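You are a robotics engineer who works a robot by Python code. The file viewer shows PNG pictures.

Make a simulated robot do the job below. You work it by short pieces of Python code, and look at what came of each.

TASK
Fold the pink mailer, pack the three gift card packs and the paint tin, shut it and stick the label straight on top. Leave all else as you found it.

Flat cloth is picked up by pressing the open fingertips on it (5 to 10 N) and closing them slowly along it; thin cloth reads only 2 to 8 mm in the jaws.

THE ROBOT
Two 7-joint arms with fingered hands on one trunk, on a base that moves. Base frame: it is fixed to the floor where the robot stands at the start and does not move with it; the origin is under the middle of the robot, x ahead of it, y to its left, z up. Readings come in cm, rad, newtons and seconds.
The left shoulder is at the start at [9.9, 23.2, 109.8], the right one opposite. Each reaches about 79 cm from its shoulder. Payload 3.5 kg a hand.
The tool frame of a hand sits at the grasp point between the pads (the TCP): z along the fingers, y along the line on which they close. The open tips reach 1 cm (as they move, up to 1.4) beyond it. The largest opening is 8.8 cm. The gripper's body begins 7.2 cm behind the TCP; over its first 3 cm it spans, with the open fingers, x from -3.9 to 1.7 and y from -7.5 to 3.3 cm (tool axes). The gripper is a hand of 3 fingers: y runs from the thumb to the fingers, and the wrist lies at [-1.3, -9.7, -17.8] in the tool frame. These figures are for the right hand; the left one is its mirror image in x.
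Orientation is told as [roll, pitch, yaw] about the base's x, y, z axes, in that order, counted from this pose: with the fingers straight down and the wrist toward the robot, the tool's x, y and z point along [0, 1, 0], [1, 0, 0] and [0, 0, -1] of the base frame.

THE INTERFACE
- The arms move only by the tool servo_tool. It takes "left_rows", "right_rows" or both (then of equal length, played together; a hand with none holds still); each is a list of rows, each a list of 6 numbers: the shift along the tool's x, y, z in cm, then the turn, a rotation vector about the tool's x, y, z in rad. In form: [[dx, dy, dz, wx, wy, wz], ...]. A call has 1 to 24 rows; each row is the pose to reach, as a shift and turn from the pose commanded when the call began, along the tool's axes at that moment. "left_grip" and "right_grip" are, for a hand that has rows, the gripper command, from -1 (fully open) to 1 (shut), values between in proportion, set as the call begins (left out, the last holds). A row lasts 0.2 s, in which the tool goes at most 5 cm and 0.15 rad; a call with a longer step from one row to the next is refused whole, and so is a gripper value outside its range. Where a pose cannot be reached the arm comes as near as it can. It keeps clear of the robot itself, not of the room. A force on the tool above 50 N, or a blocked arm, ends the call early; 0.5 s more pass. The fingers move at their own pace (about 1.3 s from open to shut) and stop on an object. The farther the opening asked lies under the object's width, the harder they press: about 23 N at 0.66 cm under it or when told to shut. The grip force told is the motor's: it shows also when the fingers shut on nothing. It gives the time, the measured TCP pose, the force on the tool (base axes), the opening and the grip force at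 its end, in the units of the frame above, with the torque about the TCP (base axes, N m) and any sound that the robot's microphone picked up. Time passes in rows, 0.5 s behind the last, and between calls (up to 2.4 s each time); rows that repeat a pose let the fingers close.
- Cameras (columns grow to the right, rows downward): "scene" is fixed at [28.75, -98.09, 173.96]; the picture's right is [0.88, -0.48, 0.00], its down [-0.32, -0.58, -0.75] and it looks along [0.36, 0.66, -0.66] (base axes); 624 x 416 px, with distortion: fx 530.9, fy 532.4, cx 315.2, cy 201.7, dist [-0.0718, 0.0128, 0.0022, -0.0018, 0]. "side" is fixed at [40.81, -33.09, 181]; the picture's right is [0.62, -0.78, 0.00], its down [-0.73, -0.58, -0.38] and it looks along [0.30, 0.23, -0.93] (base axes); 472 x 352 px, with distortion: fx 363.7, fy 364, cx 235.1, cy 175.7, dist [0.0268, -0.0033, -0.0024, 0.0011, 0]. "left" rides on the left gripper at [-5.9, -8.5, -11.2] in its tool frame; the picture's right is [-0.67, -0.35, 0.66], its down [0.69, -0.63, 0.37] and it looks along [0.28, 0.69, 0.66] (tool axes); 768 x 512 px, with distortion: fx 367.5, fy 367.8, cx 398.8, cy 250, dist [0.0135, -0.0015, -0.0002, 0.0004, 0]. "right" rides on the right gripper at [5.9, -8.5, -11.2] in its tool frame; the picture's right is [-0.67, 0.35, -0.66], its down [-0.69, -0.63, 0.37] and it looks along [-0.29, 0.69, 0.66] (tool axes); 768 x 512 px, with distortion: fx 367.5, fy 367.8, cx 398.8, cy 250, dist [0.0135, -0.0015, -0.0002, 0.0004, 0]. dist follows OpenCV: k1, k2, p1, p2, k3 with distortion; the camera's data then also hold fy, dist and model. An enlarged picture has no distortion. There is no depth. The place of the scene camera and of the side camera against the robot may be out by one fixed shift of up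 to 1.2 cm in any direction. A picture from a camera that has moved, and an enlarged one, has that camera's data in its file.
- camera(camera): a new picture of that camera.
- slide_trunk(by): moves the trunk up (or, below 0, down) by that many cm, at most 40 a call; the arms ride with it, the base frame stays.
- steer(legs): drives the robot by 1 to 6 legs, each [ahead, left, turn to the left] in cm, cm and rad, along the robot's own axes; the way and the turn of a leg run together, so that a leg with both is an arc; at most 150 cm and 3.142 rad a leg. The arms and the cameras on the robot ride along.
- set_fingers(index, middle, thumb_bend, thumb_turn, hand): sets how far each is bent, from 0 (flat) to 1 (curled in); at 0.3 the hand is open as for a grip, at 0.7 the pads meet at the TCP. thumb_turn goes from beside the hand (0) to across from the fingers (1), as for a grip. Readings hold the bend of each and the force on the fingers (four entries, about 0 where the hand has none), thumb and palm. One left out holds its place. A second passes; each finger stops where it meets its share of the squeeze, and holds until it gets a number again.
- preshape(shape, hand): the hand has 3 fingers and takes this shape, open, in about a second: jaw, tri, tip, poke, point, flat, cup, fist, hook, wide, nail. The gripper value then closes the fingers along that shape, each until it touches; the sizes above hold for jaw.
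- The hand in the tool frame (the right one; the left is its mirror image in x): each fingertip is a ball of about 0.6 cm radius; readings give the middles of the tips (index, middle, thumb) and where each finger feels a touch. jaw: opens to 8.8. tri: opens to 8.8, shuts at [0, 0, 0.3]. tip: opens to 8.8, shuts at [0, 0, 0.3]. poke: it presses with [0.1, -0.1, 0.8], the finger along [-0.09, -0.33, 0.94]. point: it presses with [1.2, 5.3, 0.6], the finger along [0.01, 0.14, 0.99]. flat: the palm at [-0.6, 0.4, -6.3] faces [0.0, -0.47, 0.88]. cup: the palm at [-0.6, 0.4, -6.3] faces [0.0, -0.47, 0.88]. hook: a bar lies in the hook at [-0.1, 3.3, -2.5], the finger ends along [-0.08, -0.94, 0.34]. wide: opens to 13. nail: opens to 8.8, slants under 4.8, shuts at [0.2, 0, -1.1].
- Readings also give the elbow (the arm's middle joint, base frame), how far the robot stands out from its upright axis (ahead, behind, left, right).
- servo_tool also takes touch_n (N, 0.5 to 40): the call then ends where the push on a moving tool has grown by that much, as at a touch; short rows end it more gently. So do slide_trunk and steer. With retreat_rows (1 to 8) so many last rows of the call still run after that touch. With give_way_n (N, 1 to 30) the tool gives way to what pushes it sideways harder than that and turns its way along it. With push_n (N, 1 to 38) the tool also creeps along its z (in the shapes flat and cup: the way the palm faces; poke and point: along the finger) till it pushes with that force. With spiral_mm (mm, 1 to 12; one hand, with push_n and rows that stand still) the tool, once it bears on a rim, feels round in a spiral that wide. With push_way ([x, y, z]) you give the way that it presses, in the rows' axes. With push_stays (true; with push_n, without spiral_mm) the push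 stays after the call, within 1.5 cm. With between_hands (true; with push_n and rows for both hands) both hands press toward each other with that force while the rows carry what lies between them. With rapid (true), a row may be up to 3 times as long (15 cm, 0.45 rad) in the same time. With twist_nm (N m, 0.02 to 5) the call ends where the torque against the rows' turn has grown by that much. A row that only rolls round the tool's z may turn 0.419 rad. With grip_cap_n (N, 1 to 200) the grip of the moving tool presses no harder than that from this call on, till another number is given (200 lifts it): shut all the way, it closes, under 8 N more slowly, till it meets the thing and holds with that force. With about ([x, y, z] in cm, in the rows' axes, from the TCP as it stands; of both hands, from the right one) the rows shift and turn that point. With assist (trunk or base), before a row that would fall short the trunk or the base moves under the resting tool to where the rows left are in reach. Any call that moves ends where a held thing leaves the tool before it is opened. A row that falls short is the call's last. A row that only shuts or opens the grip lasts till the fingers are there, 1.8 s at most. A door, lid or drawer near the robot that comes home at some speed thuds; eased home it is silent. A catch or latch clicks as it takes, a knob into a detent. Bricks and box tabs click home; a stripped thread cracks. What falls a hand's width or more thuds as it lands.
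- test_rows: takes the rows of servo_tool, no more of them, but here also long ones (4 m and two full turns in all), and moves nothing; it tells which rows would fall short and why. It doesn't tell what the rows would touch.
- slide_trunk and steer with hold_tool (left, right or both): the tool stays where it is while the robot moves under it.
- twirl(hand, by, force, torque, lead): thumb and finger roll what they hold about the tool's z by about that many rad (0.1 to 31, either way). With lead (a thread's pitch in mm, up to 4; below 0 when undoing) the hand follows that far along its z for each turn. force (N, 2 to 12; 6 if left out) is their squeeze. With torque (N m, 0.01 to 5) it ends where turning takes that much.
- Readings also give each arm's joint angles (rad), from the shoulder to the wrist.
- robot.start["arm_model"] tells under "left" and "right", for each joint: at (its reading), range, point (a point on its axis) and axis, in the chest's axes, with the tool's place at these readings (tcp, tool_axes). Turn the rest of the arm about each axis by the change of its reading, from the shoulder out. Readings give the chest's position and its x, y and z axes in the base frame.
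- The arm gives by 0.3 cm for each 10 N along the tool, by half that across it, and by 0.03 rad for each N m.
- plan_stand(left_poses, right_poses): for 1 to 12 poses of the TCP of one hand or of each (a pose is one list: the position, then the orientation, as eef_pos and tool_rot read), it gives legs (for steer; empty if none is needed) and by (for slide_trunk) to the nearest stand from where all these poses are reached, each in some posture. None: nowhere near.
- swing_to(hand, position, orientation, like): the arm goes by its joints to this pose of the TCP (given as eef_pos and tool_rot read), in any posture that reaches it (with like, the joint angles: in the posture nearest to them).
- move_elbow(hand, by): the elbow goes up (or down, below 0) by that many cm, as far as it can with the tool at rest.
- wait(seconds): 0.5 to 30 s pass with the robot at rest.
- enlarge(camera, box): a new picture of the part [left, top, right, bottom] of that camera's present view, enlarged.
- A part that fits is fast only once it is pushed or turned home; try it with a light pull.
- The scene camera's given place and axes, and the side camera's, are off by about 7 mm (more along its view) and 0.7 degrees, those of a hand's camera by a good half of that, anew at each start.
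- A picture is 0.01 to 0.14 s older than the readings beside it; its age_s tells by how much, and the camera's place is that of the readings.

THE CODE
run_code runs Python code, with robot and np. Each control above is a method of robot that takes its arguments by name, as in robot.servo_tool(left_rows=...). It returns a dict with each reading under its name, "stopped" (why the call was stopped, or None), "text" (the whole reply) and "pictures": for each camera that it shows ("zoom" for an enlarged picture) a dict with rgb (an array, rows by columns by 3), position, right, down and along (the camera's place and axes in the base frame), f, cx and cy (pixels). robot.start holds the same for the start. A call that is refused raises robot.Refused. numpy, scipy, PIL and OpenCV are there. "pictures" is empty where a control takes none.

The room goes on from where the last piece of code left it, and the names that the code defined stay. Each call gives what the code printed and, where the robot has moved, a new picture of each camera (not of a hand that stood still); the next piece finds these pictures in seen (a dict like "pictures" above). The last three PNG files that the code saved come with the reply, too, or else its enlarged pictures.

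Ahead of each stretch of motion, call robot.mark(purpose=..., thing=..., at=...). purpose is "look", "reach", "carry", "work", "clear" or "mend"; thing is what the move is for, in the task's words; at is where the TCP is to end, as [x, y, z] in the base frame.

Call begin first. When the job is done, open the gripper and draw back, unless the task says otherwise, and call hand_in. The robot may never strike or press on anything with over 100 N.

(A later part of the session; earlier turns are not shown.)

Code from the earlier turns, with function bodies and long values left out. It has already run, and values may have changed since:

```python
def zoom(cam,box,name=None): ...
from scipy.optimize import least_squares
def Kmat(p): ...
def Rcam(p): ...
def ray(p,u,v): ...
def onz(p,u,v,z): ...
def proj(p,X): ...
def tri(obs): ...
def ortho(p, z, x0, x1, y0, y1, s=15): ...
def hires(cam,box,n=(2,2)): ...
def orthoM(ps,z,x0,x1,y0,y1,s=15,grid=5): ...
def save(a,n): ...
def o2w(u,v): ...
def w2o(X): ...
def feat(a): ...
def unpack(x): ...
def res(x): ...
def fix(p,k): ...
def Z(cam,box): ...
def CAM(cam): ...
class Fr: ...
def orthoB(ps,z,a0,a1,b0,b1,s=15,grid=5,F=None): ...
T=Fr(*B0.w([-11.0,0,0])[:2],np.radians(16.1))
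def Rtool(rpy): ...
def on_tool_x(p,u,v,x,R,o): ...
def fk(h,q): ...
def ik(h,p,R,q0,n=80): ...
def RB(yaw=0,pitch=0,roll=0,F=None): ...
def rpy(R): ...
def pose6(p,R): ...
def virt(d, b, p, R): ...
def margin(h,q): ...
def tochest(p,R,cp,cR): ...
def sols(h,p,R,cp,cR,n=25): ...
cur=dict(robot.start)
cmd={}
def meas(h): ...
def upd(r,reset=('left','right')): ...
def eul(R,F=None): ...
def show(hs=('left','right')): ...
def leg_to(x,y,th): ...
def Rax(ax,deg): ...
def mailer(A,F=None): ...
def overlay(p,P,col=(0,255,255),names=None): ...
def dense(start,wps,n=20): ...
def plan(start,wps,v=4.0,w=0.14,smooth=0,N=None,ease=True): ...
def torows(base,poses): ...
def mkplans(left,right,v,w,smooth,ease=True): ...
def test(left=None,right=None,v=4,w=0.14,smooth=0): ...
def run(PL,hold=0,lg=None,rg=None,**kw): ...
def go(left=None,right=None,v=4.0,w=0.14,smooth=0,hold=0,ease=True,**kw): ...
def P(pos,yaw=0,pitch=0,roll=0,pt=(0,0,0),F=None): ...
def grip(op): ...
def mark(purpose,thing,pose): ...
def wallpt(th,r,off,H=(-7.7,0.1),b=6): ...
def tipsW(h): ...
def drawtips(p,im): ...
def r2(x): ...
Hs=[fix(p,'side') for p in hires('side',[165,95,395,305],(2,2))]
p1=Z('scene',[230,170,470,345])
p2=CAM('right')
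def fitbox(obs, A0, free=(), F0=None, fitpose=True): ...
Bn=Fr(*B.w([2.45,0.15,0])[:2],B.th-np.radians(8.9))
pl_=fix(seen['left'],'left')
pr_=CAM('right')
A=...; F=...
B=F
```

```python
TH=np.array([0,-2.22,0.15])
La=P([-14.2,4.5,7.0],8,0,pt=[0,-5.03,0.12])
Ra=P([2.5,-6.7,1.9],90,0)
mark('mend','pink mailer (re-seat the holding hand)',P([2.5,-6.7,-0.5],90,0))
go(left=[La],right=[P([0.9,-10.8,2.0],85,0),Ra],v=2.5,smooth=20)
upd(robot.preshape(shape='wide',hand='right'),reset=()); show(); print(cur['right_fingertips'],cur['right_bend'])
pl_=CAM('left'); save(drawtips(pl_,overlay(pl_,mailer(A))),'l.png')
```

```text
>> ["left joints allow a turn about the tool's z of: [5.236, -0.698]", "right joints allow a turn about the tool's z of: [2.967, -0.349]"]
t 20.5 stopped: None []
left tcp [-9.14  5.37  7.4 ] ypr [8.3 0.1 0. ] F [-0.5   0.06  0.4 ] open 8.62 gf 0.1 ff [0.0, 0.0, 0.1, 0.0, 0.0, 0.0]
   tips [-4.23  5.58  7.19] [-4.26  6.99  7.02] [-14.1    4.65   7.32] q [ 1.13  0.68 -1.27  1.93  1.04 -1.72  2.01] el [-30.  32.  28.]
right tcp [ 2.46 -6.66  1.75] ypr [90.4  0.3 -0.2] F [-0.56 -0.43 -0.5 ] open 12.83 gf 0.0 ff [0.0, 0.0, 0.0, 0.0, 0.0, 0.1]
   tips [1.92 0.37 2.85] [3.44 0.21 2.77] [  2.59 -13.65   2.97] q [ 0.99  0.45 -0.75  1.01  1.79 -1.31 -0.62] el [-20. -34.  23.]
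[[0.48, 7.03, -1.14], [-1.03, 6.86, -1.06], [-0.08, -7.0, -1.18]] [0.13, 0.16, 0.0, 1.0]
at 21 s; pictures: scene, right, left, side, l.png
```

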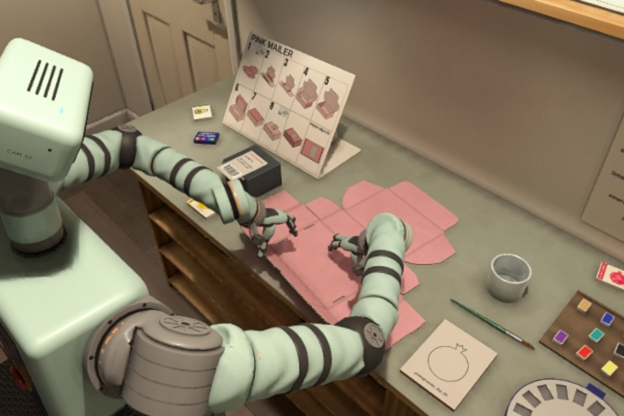

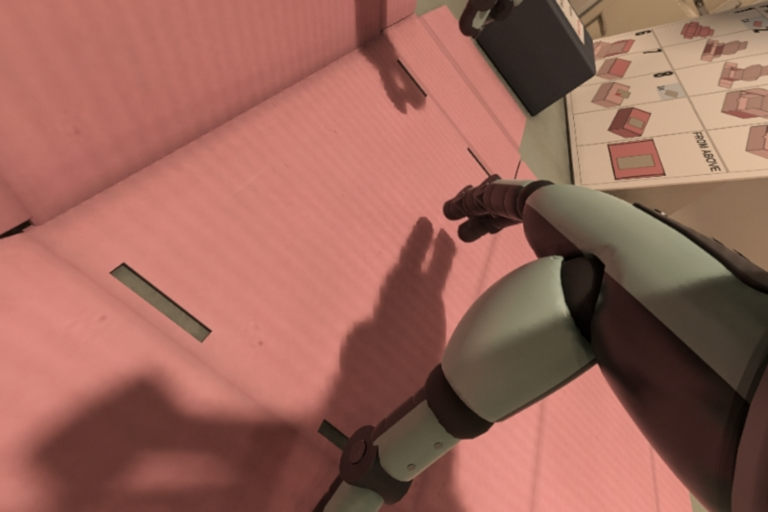

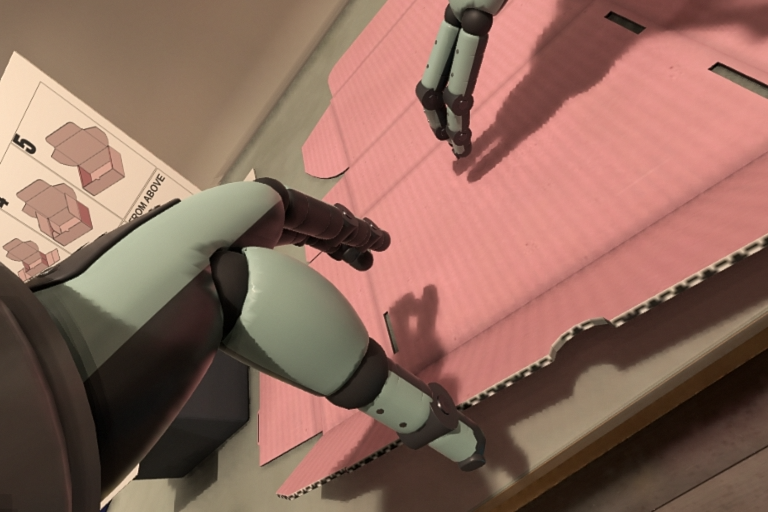

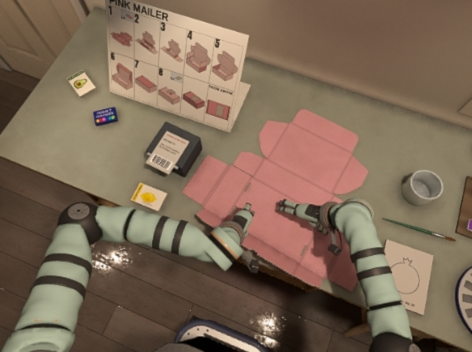

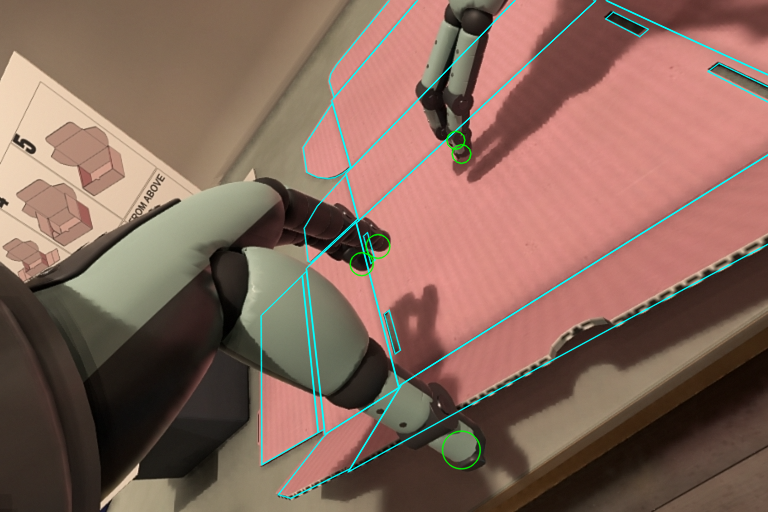

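```python
Rb=P([2.5,-6.7,-0.85],90,-0.6)
Lb=P([-14.2,4.8,4.8],4,0,pt=[0,-5.03,0.12])
mark('work','pink mailer (hold the base down)',Rb)
go(left=[Lb],right=[Rb],v=0.7,hold=2); show(); print(cur.get('right_touch'),cur['right_fingertips'])
if cur['right_force'][2]>8:
    arc=[P([-10.5,5.2,5.0],2,0,pt=TH)]+[P(wallpt(t,r,-0.72,b=5.5),0,pi,pt=TH) for t,r,pi in ((85,5.8,0),(100,6.1,3),(110,6.2,6),(120,6.2,10),(130,6.2,14))]
    mark('work','pink mailer front wall',arc[-1])
    go(left=arc,v=1.0,w=0.1,hold=3,lg=grip(3.0)); show(); print(cur.get('left_touch'))
    pr_=CAM('right'); save(drawtips(pr_,overlay(pr_,mailer({'f':130}))),'r.png')
```

```text
>> ["left joints allow a turn about the tool's z of: [1.047, -0.873]", "right joints allow a turn about the tool's z of: [2.793, -0.349]"]
t 22.4 stopped: None []
left tcp [-9.18  5.2   5.16] ypr [4.1 0.3 0.1] F [ 0.3  -0.04  0.4 ] open 8.62 gf 0.1 ff [0.0, 0.1, 0.0, 0.1, 0.0, 0.0]
   tips [-4.27  5.05  4.93] [-4.2   6.46  4.77] [-14.18   4.83   5.1 ] q [ 1.11  0.68 -1.31  1.89  0.96 -1.59  1.9 ] el [-31.  32.  28.]
right tcp [ 2.56 -6.74 -0.38] ypr [90.2 -0.9 -0.5] F [ 0.49 -0.87 10.2 ] open 12.99 gf 0.0 ff [0.0, 6.3, 0.0, 0.0, 3.9, 0.0]
   tips [2.05 0.27 0.86] [3.39 0.51 0.97] [  2.62 -13.87   0.77] q [ 0.97  0.4  -0.73  0.91  1.79 -1.27 -0.74] el [-20. -33.  22.]
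[None, [-0.72, 7.47, -0.63], [0.05, -7.12, -0.83]] [[0.48, 7.03, -1.14], [-0.86, 7.26, -1.23], [-0.04, -7.12, -1.26]]
>> ["left joints allow a turn about the tool's z of: [1.396, -1.396]"]
t 25.3 stopped: None []
left tcp [-2.19  5.55  5.3 ] ypr [ 0.  14.2  0.1] F [-2.33  1.51  3.  ] open 3.12 gf 0.0 ff [0.0, 0.0, 0.1, 0.0, 3.9, 0.0]
   tips [-0.22  5.08  4.5 ] [-0.2   6.47  4.4 ] [-4.4   5.57  5.71] q [ 1.25  0.55 -1.26  1.38  1.34 -1.4   1.39] el [-27.  27.  30.]
right tcp [ 2.48 -6.66 -0.48] ypr [90.1 -0.9 -0.5] F [1.79 1.38 9.9 ] open 12.99 gf 0.0 ff [0.1, 6.0, 0.0, 0.0, 2.6, 0.1]
   tips [1.98 0.35 0.76] [3.36 0.58 0.74] [  2.53 -13.8    0.67] q [ 0.98  0.4  -0.73  0.91  1.78 -1.26 -0.73] el [-20. -32.  23.]
[None, None, [-0.02, -1.87, 0.32]]
at 25 s; pictures: scene, right, left, side, r.png
```

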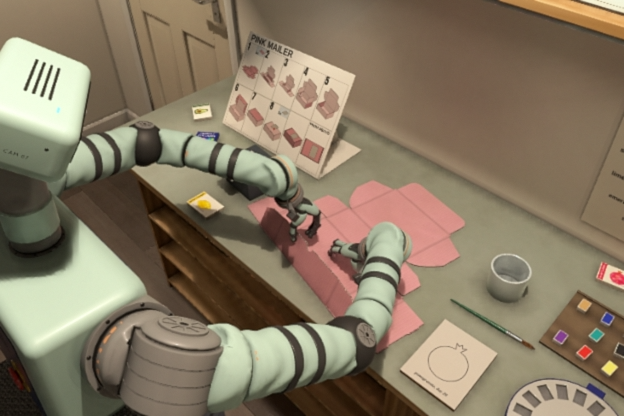

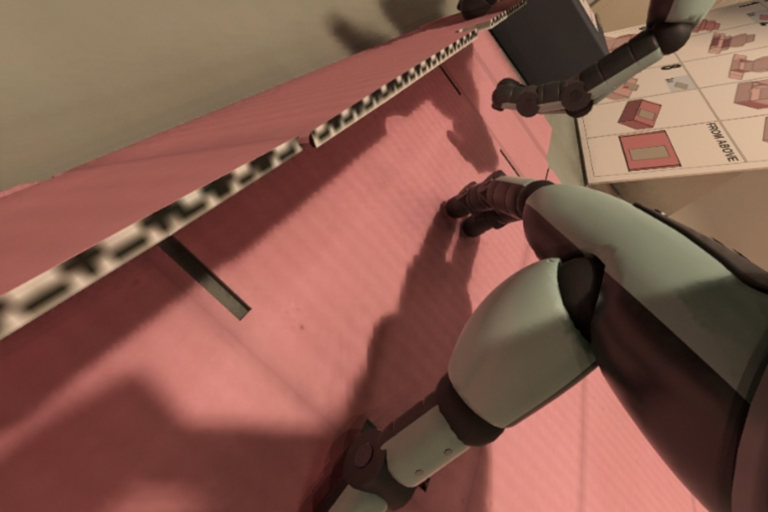

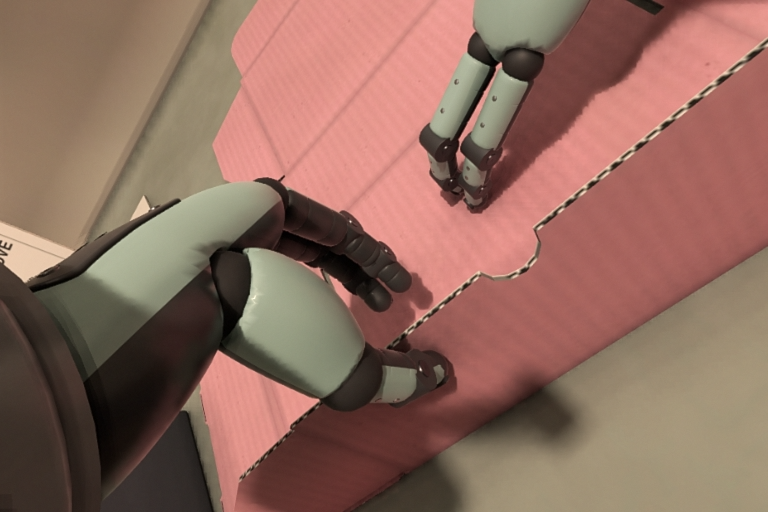

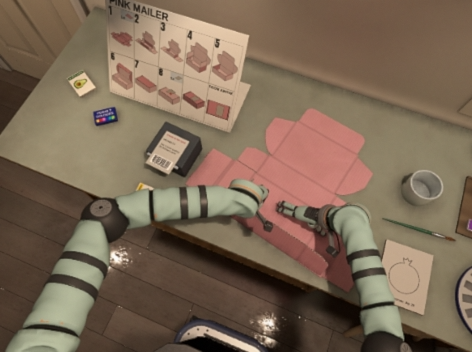

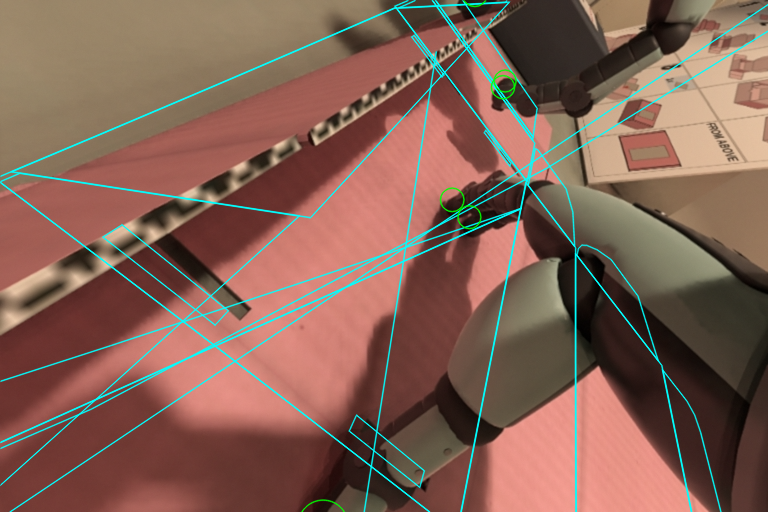

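```python
def grab(cam,box,n=(2,2)): return [fix(p,cam) for p in hires(cam,box,n)]
Hs=grab('side',[135,95,395,305],(2,2))
save(orthoB(Hs,0.15,-6,54,-36,44,14,F=T),'b_side.png')
pl_=CAM('left')
F,A=fitbox([(pl_,(700,97),'f',(2,3)),(pl_,(420,324),'f',(2,3)),(pl_,(700,285),'f',(0,1)),(pl_,(480,425),'f',(0,1)),(pr_,(245,315),'slot0R',(1,2)),(pr_,(459,93),'slot0L',(1,2)),(pr_,(503,152),'slot1L',(0,3)),(pr_,(205,277),'slot0R',(0,1)),(pr_,(305,142),'f',3)],{'f':115},['f'],B)
save(drawtips(pr_,overlay(pr_,mailer(A,F))),'r.png')
```

```text
pose in T [14.47  0.15] -12.3 {'f': 117.9} rms 0.178
at 26 s; pictures: b_side.png, r.png
```

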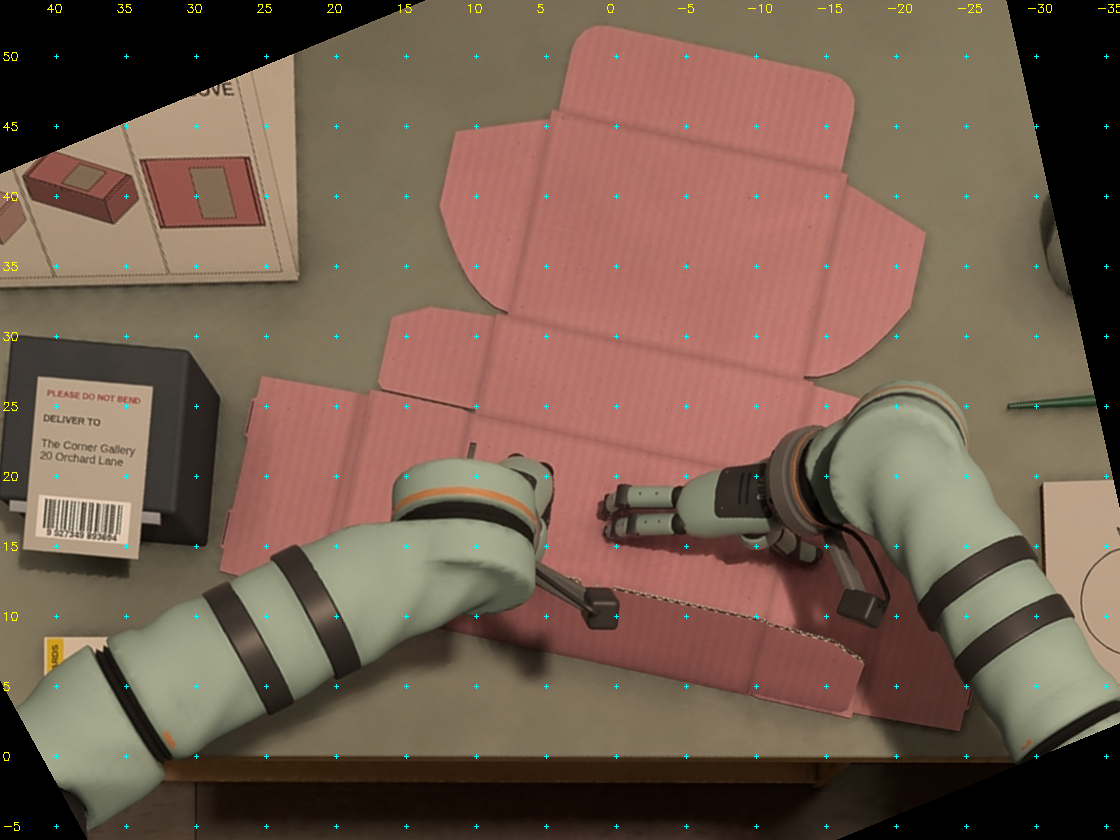

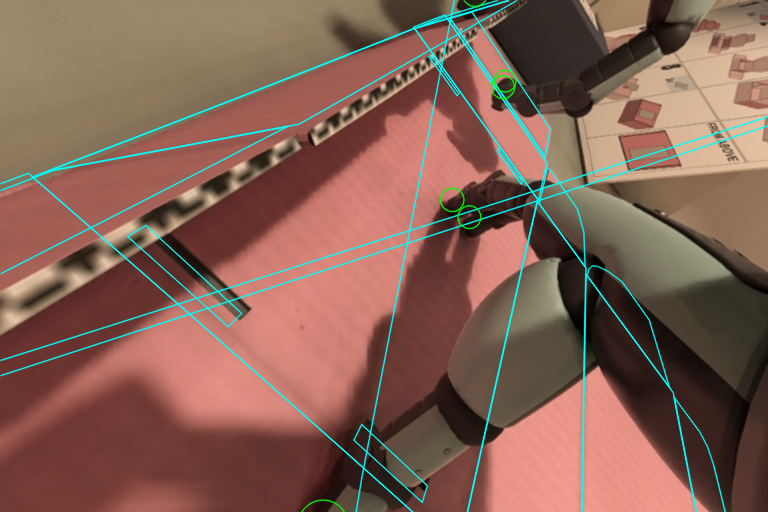

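```python
B=F; show(['left'])
arc=[P(wallpt(t,r,-0.66,b=5.4),2,pi,pt=TH) for t,r,pi in ((124,5.7,16),(129,5.7,18))]
back=[P(wallpt(t,r,-0.72,b=5.2),2,pi,pt=TH) for t,r,pi in ((110,5.7,10),(95,5.6,4))]+[P([-7.7,5,5.3],0,0)]
mark('work','pink mailer front wall',back[-1])
go(left=arc,v=0.5,w=0.1,hold=1); show(['left']); pA=CAM('left'); pB=CAM('right')
go(left=back,v=1.5,w=0.12); show()
pr_=CAM('right'); save(drawtips(pr_,overlay(pr_,mailer({'f':90}))),'r.png')
save(drawtips(pA,overlay(pA,mailer({'f':127}))),'l.png')
```

```text
t 25.3 stopped: None []
left tcp [-3.48  5.35  5.3 ] ypr [ 3.4 14.2  0.1] F [-2.41  1.36  3.  ] open 3.12 gf 0.0 ff [0.0, 0.0, 0.1, 0.0, 3.9, 0.0]
   tips [-1.48  5.    4.5 ] [-1.55  6.38  4.4 ] [-5.68  5.24  5.71] q [ 1.25  0.55 -1.26  1.38  1.34 -1.4   1.39] el [-30.  25.  30.]
>> ["left joints allow a turn about the tool's z of: [1.222, -1.222]"]
t 27.1 stopped: None []
left tcp [-2.62  5.53  4.83] ypr [ 2.1 18.4  0.2] F [-3.31  0.02  1.8 ] open 2.94 gf 0.0 ff [0.0, 0.0, 0.0, 0.0, 4.1, 0.0]
   tips [-0.69  5.13  3.89] [-0.73  6.51  3.78] [-4.78  5.31  5.25] q [ 1.27  0.49 -1.25  1.24  1.44 -1.41  1.26] el [-29.  24.  30.]
>> ["left joints allow a turn about the tool's z of: [2.618, -1.047]"]
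t 28.6 stopped: None []
left tcp [-7.68  5.13  5.52] ypr [ 0.   0.1 -0.2] F [-0.07  0.41  0.2 ] open 2.72 gf 0.1 ff [0.0, 0.0, 0.1, 0.0, 0.1, 0.1]
   tips [-5.57  4.66  5.23] [-5.53  6.04  5.12] [-9.81  5.16  5.24] q [ 1.15  0.7  -1.31  1.79  0.96 -1.38  1.66] el [-33.  30.  29.]
right tcp [ 1.92 -6.56 -0.45] ypr [93.6 -0.9 -0.5] F [0.62 1.76 9.5 ] open 13.01 gf 0.1 ff [0.0, 6.2, 0.0, 0.1, 3.7, 0.0]
   tips [0.99 0.41 0.8 ] [2.36 0.48 0.83] [  2.39 -13.68   0.7 ] q [ 0.97  0.41 -0.73  0.91  1.79 -1.27 -0.73] el [-19. -33.  23.]
at 29 s; pictures: scene, left, side, r.png, l.png
```

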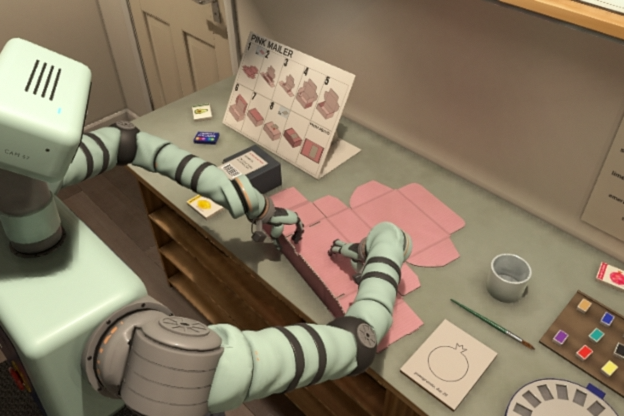

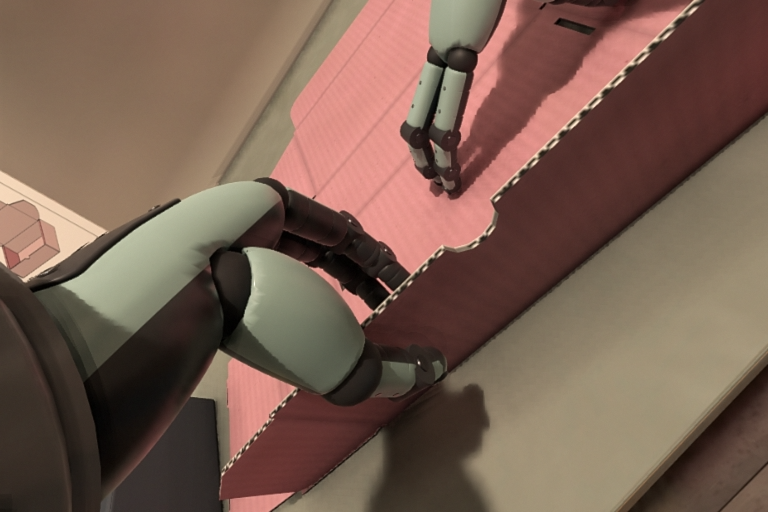

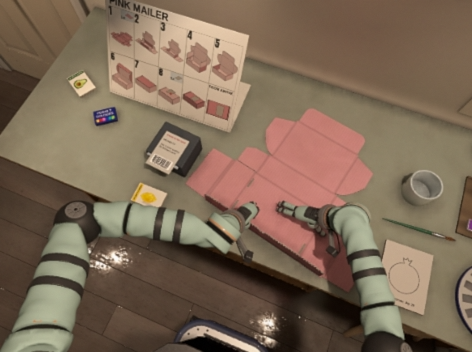

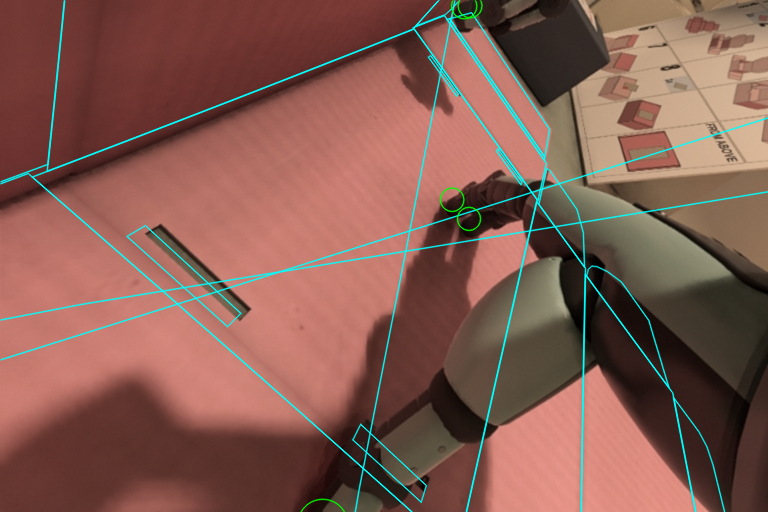

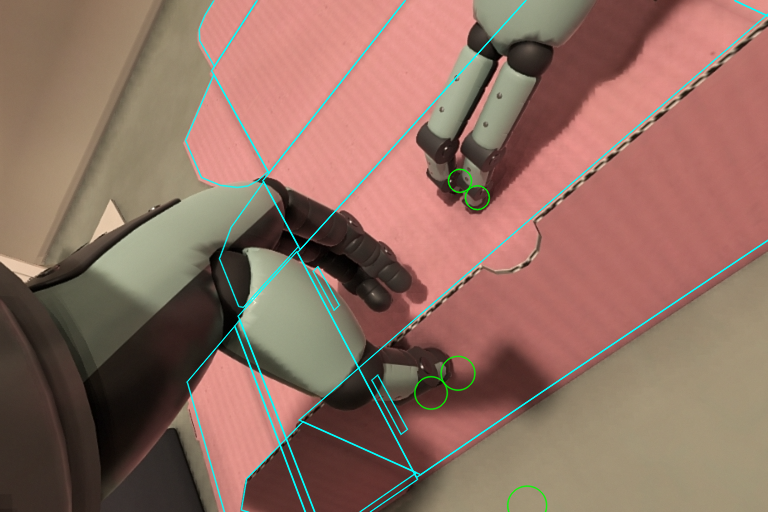

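```python
pl_=fix(seen['left'],'left')
F,A=fitbox([(pl_,(650,49),'f',(2,3)),(pl_,(400,289),'f',(2,3)),(pl_,(574,26),'slot1R','c'),(pr_,(198,272),'slot0R','c'),(pr_,(446,78),'slot0L','c'),(pr_,(503,152),'slot1L',(0,3)),(pl_,(700,175),'f',(0,1)),(pl_,(480,347),'f',(0,1))],{'f':88},['f'],B)
save(drawtips(pl_,overlay(pl_,mailer(A,F))),'l.png')
```

```text
pose in T [14.55  0.43] -13.3 {'f': 87.9} rms 0.158
at 29 s; pictures: l.png
```

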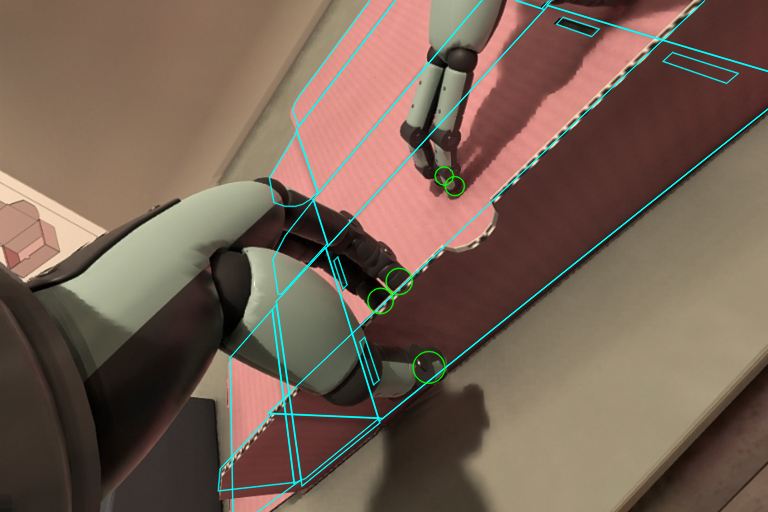

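```python
B=Fr(*T.w([14.55,0.3,0])[:2],T.th-np.radians(12.9))
Rh=P([15,-31,11],68,-3,F=T)
Lp=P([-7.9,3.0,5.3],0,0)
mark('reach','pink mailer lid',Rh)
go(left=[Lp],right=[P([2,-9,7],93,0),Rh],smooth=40,lg=grip(2.5))
upd(robot.preshape(shape='flat',hand='right'),reset=()); print(cur['right_fingertips'],cur['right_bend'])
mark('reach','pink mailer front wall',Lp)
run({'left':[cmd['left']]*2},lg=1,grip_cap_n=18); show(); print(cur.get('left_touch'))
```

```text
>> ["left joints allow a turn about the tool's z of: [2.618, -1.047]", "right joints allow a turn about the tool's z of: [2.618, -0.873]"]
[[1.02, 7.97, -1.99], [-0.89, 8.9, -1.58], [4.45, 4.23, -3.77]] [0.01, 0.01, 0.32, 0.15]
>> ["left joints allow a turn about the tool's z of: [2.618, -1.047]"]
t 34.5 stopped: None []
left tcp [-7.89  3.09  5.66] ypr [ 0.2  0.3 -0.1] F [-0.02 -0.3   0.3 ] open 0.03 gf 18.0 ff [7.8, 7.5, 0.1, 0.0, 15.5, 0.0]
   tips [-7.57  2.46  5.34] [-7.54  3.84  5.36] [-8.58  3.02  5.42] q [ 1.15  0.66 -1.31  1.79  0.96 -1.41  1.69] el [-33.  28.  28.]
right tcp [  7.32 -30.4   11.08] ypr [81.1 -2.8 -0.1] F [-0.01 -0.2   0.6 ] open 0.02 gf 0.0 ff [0.1, 0.0, 0.1, 0.0, 0.0, 0.0]
   tips [  7.55 -22.4   13.53] [  9.49 -21.85  13.19] [  4.69 -25.34  15.28] q [ 0.82  0.95 -0.49  1.18  2.13 -1.51 -0.62] el [-21. -50.  28.]
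[[-0.59, -0.13, 0.35], [0.69, -0.08, 0.39], [-0.11, -0.35, 0.18]]
at 35 s; pictures: scene, right, left, side
```

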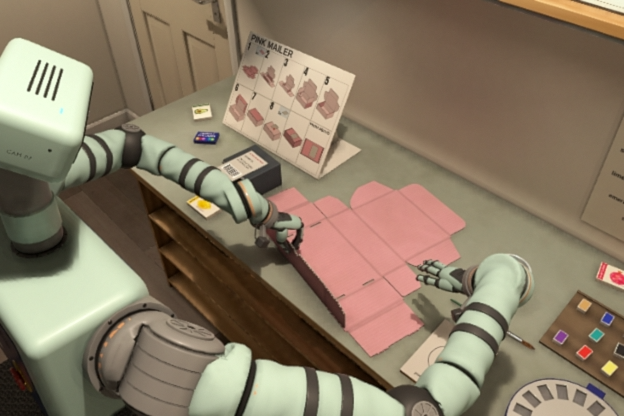

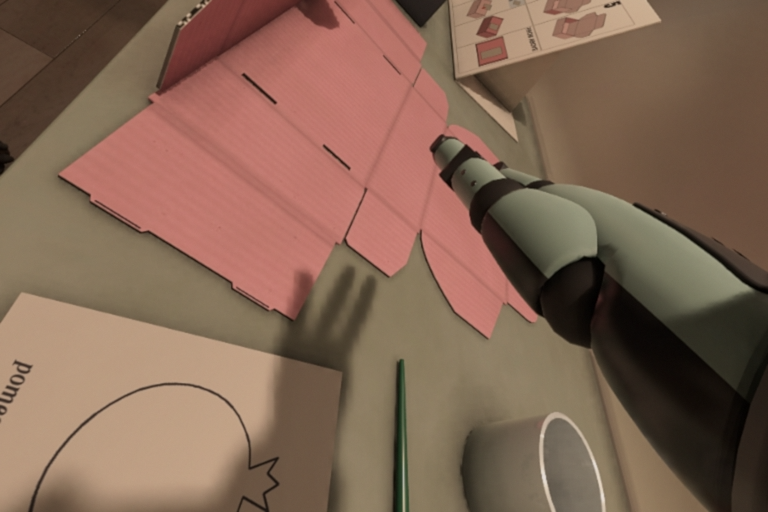

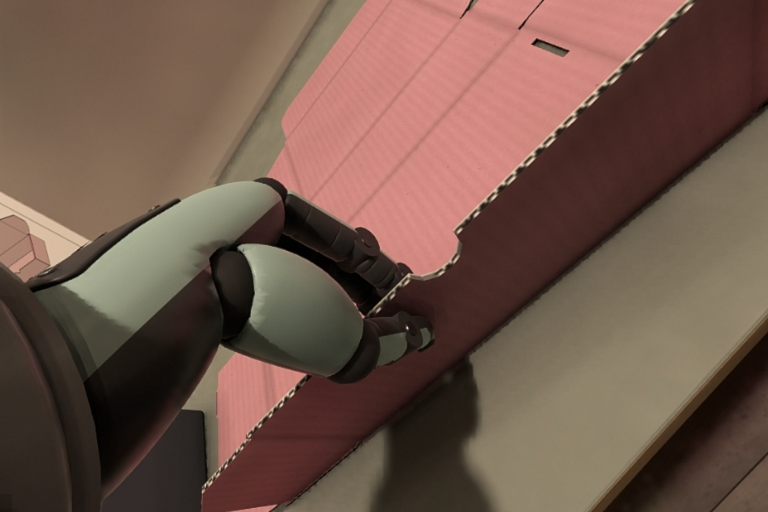

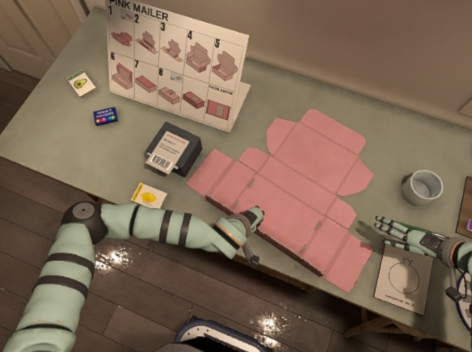

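```python
B2=Fr(*T.w([5.2,0,0])[:2],T.th)
def rigid(pose,F0,F1): return (F1.w(F0.l(pose[0])), F1.R@F0.R.T@pose[1])
def rotabout(pose,o,ax,deg):
    R=Rax(ax,deg); return (o+R@(pose[0]-o),R@pose[1])
g0=cmd['left']
w1=[rigid(g0,B,Fr(*(B.o+(B2.o-B.o)*t)[:2],B.th+(B2.th-B.th)*t)) for t in (0.33,0.67,1)]
w2=[rotabout(w1[-1],T.o,T.R[:,1],-d) for d in (7,14,20)]
_=test(left=w1+w2)
mark('carry','pink mailer',w1[-1])
go(left=w1,v=1.6,w=0.05); B=B2; show(['left'])
mark('work','pink mailer (tip it to lift the lid)',w2[-1])
go(left=w2,v=0.6,w=0.08); show(['left'])
pr_=CAM('right'); save(drawtips(pr_,overlay(pr_,mailer({'f':88}))),'r.png')
```

```text
7 rows; every row is in reach
left fingertips at the last pose, as now bent (base frame): [[51.8, -27.3, 84.1], [51.4, -26.2, 84.1], [50.7, -27.2, 83.9]]
>> ["left joints allow a turn about the tool's z of: [1.396, -0.349]"]
t 36.6 stopped: None []
left tcp [-7.91  2.92  5.56] ypr [ 0.1  0.1 -0.1] F [-0.15 -0.16  0.  ] open 0.08 gf 17.7 ff [14.0, 9.9, 0.1, 0.0, 17.1, 0.0]
   tips [-7.58  2.65  5.36] [-7.56  3.67  5.26] [-8.61  2.91  5.38] q [ 1.06  0.55 -1.35  2.08  1.05 -2.02  2.32] el [-17.  33.  24.]
>> ["left joints allow a turn about the tool's z of: [3.665, -1.047]"]
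t 38.3 stopped: None []
left tcp [-9.57  2.98  4.63] ypr [  0.1 -20.1   0.1] F [-1.3   2.35  4.  ] open 0.1 gf 18.1 ff [12.8, 9.7, 0.0, 0.1, 18.6, 0.0]
   tips [-9.3   2.69  4.57] [-9.33  3.78  4.55] [-10.16   2.97   4.22] q [ 0.95  0.49 -1.55  2.13  0.63 -2.23  2.54] el [-19.  32.  21.]
at 38 s; pictures: scene, left, side, r.png
```

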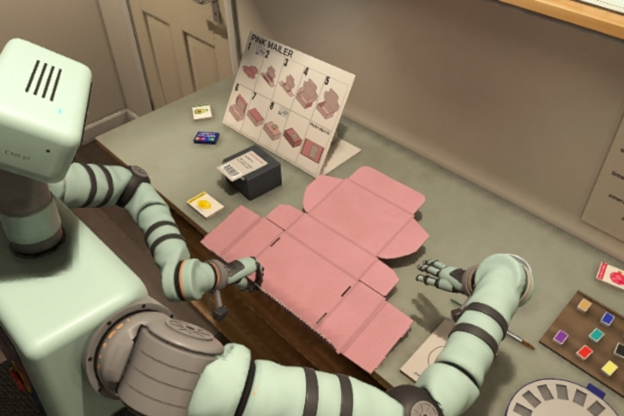

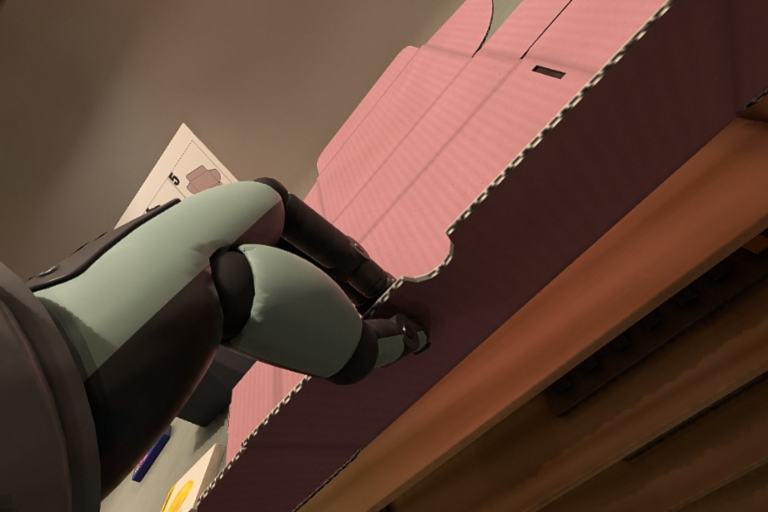

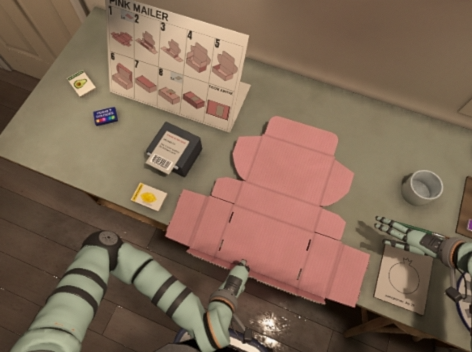

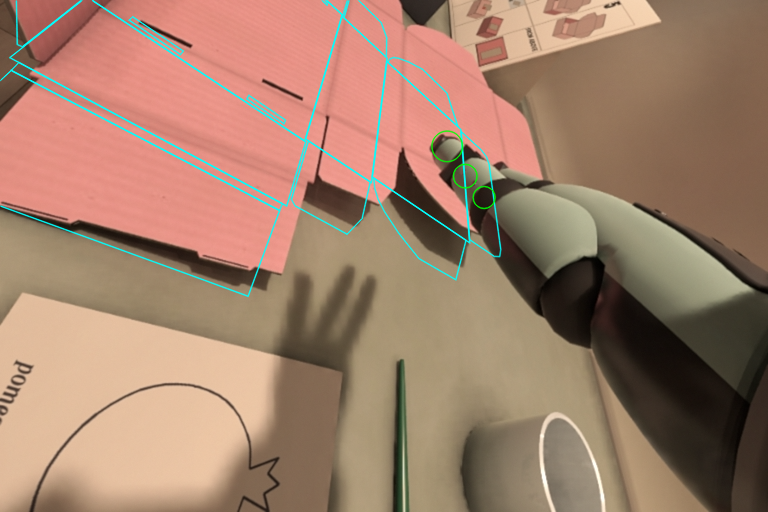

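```python
zs_=Z('side',[290,140,390,240]); zc_=Z('scene',[350,190,460,310]); zr_=Z('right',[280,80,520,300])
```

```text
at 38 s; pictures: 117_zoom.png, 118_zoom.png, 119_zoom.png
```

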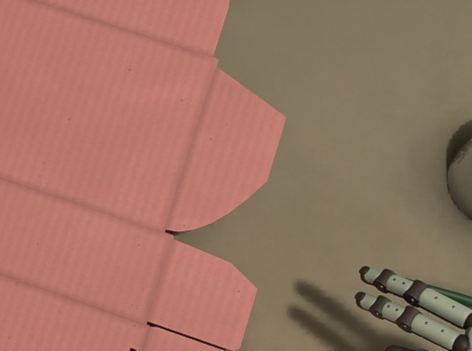

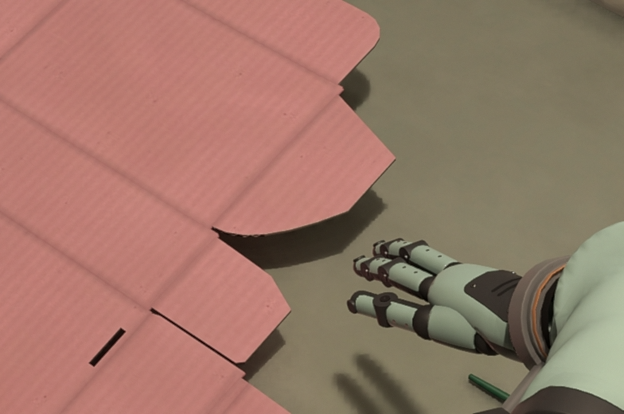

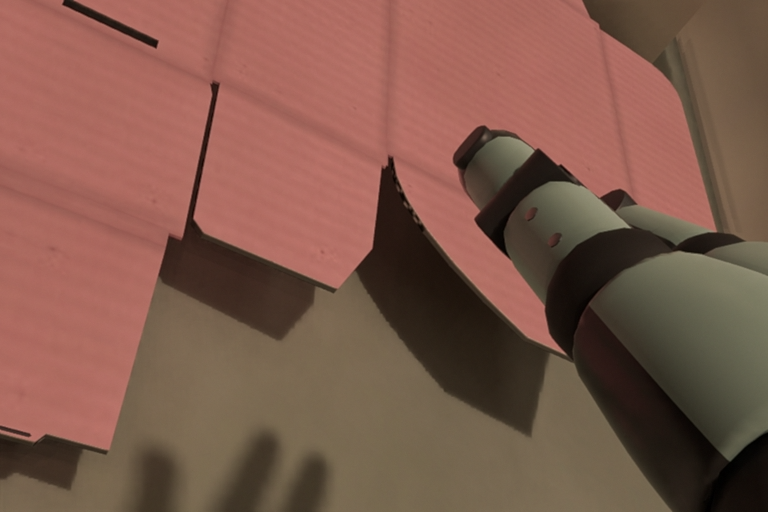

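```python
def tb(*o):
    X,e=tri(o); return B.l(X),e
print('flap far',tb((zs_,286,118),(zc_,395,158)))
print('flap near',tb((zs_,266,183),(zc_,348,210),(zr_,526,337)))
print('notch',tb((zs_,166,231),(zc_,213,228),(zr_,391,157)))
print('ear',tb((zs_,257,289),(zc_,290,311),(zr_,336,289)))
print('slit',tb((zs_,147,323),(zc_,152,310),(zr_,215,83)))
print('lid corner',tb((zs_,218,58),(zc_,343,89)))
```

```text
flap far (array([ 26.89, -15.95,   6.45]), [0.02, 0.02])
flap near (array([ 21.48, -16.17,   5.55]), [0.14, 0.11, 0.04])
notch (array([ 15.08, -10.16,   4.37]), [0.07, 0.03, 0.08])
ear (array([ 13.31, -18.1 ,   4.07]), [0.01, 0.06, 0.06])
slit (array([  7.91, -11.18,   2.98]), [0.08, 0.06, 0.1])
lid corner (array([29.82, -9.41,  6.57]), [0.0, 0.0])
at 38 s; pictures: none, as the robot has not moved
```

```python
mark('reach','pink mailer lid',P([20,-14,3]))
upd(robot.set_fingers(hand='right',thumb_bend=0.75,thumb_turn=0.1),reset=()); print(cur['right_fingertips'],cur['right_bend'],cur['right_finger forces'])
zc_=Z('scene',[400,230,520,320]); zs_=Z('side',[360,195,472,275])
```

```text
[[1.0, 8.06, -2.06], [-0.83, 8.88, -1.68], [6.3, 2.3, -3.77]] [0.0, 0.0, 0.81, 0.18] [0.1, 0.0, 0.1, 0.0, 0.0, 0.1]
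at 39 s; pictures: scene, right, side, 121_zoom.png, 122_zoom.png
```

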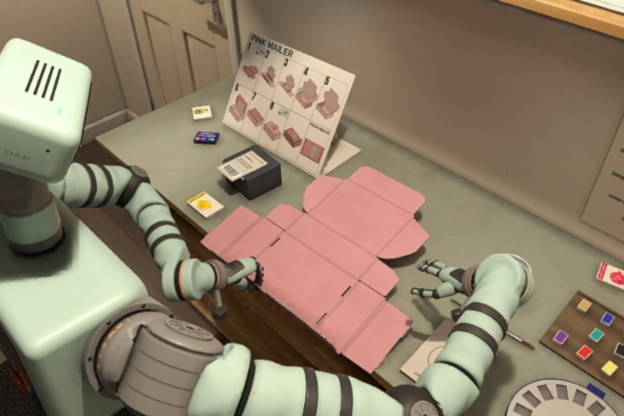

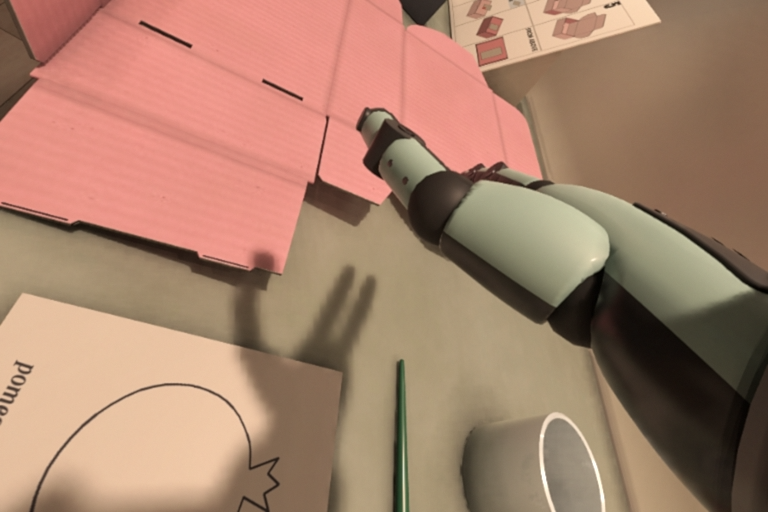

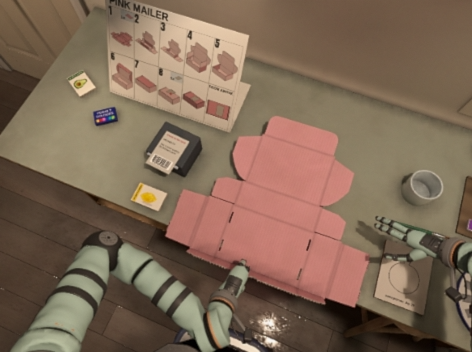

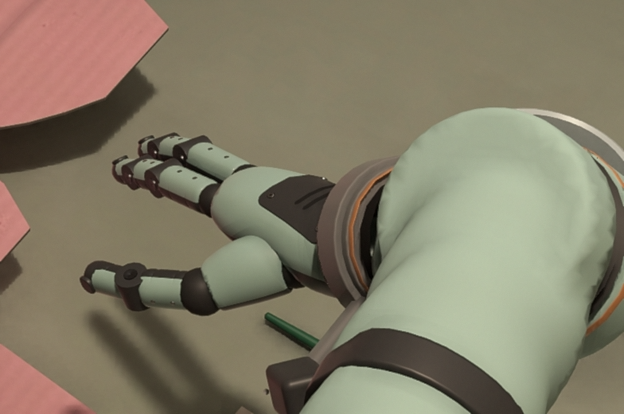

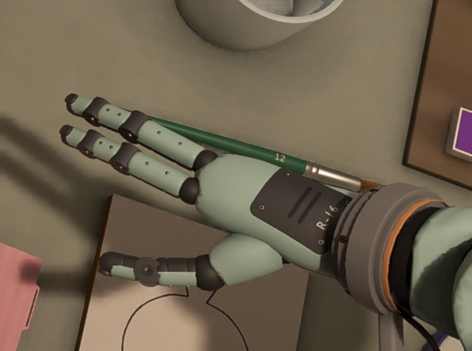

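```python
MT=np.array([-0.85,8.88,-1.65])
def chest(): return np.array(cur['chest position']),np.array(cur['chest axes']).T
def ikh(h,pose,q0=None,dc=(0,0,0)):
    cp,cR=chest(); pc,Rc=tochest(pose[0],pose[1],cp+T.R@np.array(dc,float),cR)
    return ik(h,pc,Rc,cur[h+'_joint angles'] if q0 is None else q0,150)
print('chest',T.l(cur['chest position']))
for a,b in ((20.5,-10.5),(23,-11.5),(25,-12)):
    for yaw in (50,60,70,80):
        s=''
        for dc in ((0,0,0),(4,0,0),(8,0,0),(4,0,-10)):
            q,e=ikh('right',P([a,b,1.4],yaw,-14,pt=MT),dc=dc); s+=f' | e{e:.3f} q4 {q[3]:.2f}'
        print(a,yaw,s)
_=test(right=[P([20.5,-10.5,1.4],62,-14,pt=MT)])
_=test(right=[P([25,-12,1.4],78,-14,pt=MT)])
```

```text
chest [-41.86  -0.1   38.72]
20.5 50  | e0.000 q4 0.93 | e0.000 q4 1.20 | e0.000 q4 1.41 | e0.000 q4 1.48
20.5 60  | e0.001 q4 0.58 | e0.000 q4 0.98 | e0.000 q4 1.23 | e0.000 q4 1.29
20.5 70  | e0.081 q4 0.26 | e0.001 q4 0.62 | e0.001 q4 1.00 | e0.000 q4 1.04
20.5 80  | e0.203 q4 0.21 | e0.075 q4 0.29 | e0.000 q4 0.64 | e0.002 q4 0.67
23 50  | e0.001 q4 0.68 | e0.000 q4 1.04 | e0.000 q4 1.28 | e0.002 q4 1.33
23 60  | e0.053 q4 0.35 | e0.000 q4 0.75 | e0.000 q4 1.07 | e0.000 q4 1.12
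23 70  | e0.168 q4 0.25 | e0.042 q4 0.34 | e0.000 q4 0.77 | e0.001 q4 0.81
23 80  | e0.290 q4 0.21 | e0.164 q4 0.33 | e0.047 q4 0.07 | e0.043 q4 0.32
25 50  | e0.002 q4 0.26 | e0.000 q4 0.88 | e0.000 q4 1.16 | e0.001 q4 1.21
25 60  | e0.116 q4 0.22 | e0.001 q4 0.45 | e0.000 q4 0.92 | e0.000 q4 0.96
25 70  | e0.239 q4 0.27 | e0.105 q4 0.26 | e0.002 q4 0.51 | e0.001 q4 0.53
25 80  | e0.360 q4 0.20 | e0.226 q4 0.20 | e0.100 q4 0.29 | e0.102 q4 0.30
7 rows; every row is in reach
right fingertips at the last pose, as now bent (base frame): [[81.8, -32.2, 81.7], [83.8, -31.7, 81.5], [75.5, -37.0, 81.9]]
7 rows; right hand would fall short: row 4, 5, 6, 7 (row 4: the arm is stretched; short by 2.3 cm and 0.035 rad; the last pose is in reach with the trunk moved by -20.0 cm; with assist the robot looks for a place from which the rows are in reach)
right fingertips at the last pose, as now bent (base frame): [[86.7, -32.9, 81.7], [88.6, -31.9, 81.5], [82.0, -39.3, 82.0]]
at 39 s; pictures: scene, side
```

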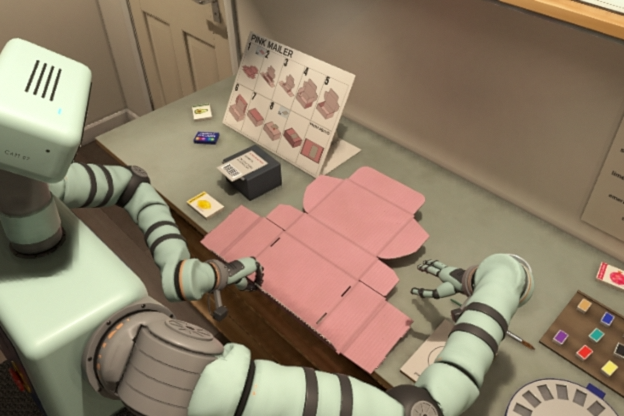

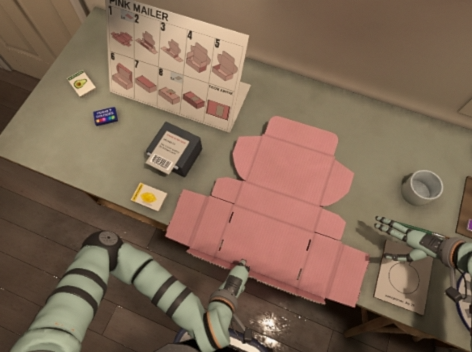

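```python
FD=np.array([0,0.766,0.643]); IT=np.array([1.0,8.05,-2.05])
def mir(h,v): v=np.array(v,float); return v*np.array([-1,1,1]) if h=='left' else v
def PF(h,pos,yaw,inc,roll=0,pt=MT,F=None):
    F=F or B; R=RB(yaw,inc-40,0,F)@Rax(FD,roll if h=='right' else -roll)
    return (F.w(pos)-R@mir(h,pt),R)
def handpts(h,pose,F=None):
    F=F or B; p,R=pose; t=np.array(cur[h+'_fingertips'])
    d=dict(i=t[0],m=t[1],th=t[2],mcp=mir(h,[0,2.4,-6.7]),fl=mir(h,[-1.3,-4.6,-11.5]),wr=mir(h,[-1.3,-9.7,-17.8]),cam=mir(h,[5.9,-9,-12]))
    return ' '.join(f'{k}{F.l(p+R@v).round(1)}' for k,v in d.items())
Ri0=PF('right',[19.5,-21,5],66,24,30); Ri1=PF('right',[19.6,-20,1.3],62,23,38); Ri2=PF('right',[20.6,-10.3,1.0],60,22,38)
for x in (Ri0,Ri1,Ri2): print(handpts('right',x))
PL=test(right=[Ri0,Ri1,Ri2],v=2.5,smooth=15)
mark('reach','pink mailer lid',Ri2)
run(PL); show()
```

```text
i[ 17.7 -20.8   6. ] m[ 19.5 -21.    5. ] th[ 10.5 -22.8   8.8] mcp[ 15.7 -27.4   8.5] fl[ 13.  -35.3  10.7] wr[ 10.9 -41.7  15.1] cam[  5.  -34.8  13.5]
i[ 18.  -19.6   2.5] m[ 19.6 -20.    1.3] th[ 10.9 -21.    6. ] mcp[ 15.4 -26.2   4.8] fl[ 11.9 -33.8   6.7] wr[  9.5 -40.3  11. ] cam[  4.4 -32.5  10.5]
i[19.  -9.9  2.2] m[ 20.6 -10.3   1. ] th[ 11.8 -11.1   5.6] mcp[ 16.1 -16.4   4.3] fl[ 12.4 -23.9   6.2] wr[  9.7 -30.4  10.3] cam[  4.9 -22.4   9.9]
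11 rows; right hand would fall short: row 5, 6, 7 (row 5: the arm is stretched; short by 1.1 cm and 0.052 rad; another posture of the arm reaches the last pose; with assist the robot looks for a place from which the rows are in reach)
right fingertips at the last pose, as now bent (base frame): [[82.2, -31.5, 82.3], [83.9, -31.5, 81.1], [75.6, -34.7, 85.6]]
>> ['right hand out of reach, approached as far as the arm can: row 5 (row 5: the arm is stretched; short by 0.9 cm and 0.052 rad)', "right joints allow a turn about the tool's z of: [0.0, 0.0]"]
SHORT/STOP None
t 41.0 stopped: None []
left tcp [-9.55  2.99  4.61] ypr [  0.1 -20.1   0.1] F [0.35 1.56 2.7 ] open 0.06 gf 17.8 ff [10.4, 8.4, 0.1, 0.0, 17.7, 0.0]
   tips [-9.21  2.76  4.58] [-9.26  3.82  4.46] [-10.15   2.98   4.2 ] q [ 0.95  0.49 -1.55  2.13  0.63 -2.23  2.54] el [-20.  32.  21.]
right tcp [ 12.01 -26.35   2.64] ypr [ 47.8 -10.9  26.1] F [ 0.65  0.44 -0.5 ] open 7.61 gf 0.1 ff [0.0, 0.0, 0.0, 0.0, 0.0, 0.0]
   tips [ 17.04 -20.81   6.41] [ 18.82 -21.05   5.44] [  8.79 -23.28   9.38] q [ 1.06  0.57 -0.44  0.23  2.32 -1.6  -0.77] el [-15. -33.  27.]
at 41 s; pictures: scene, right, side
```

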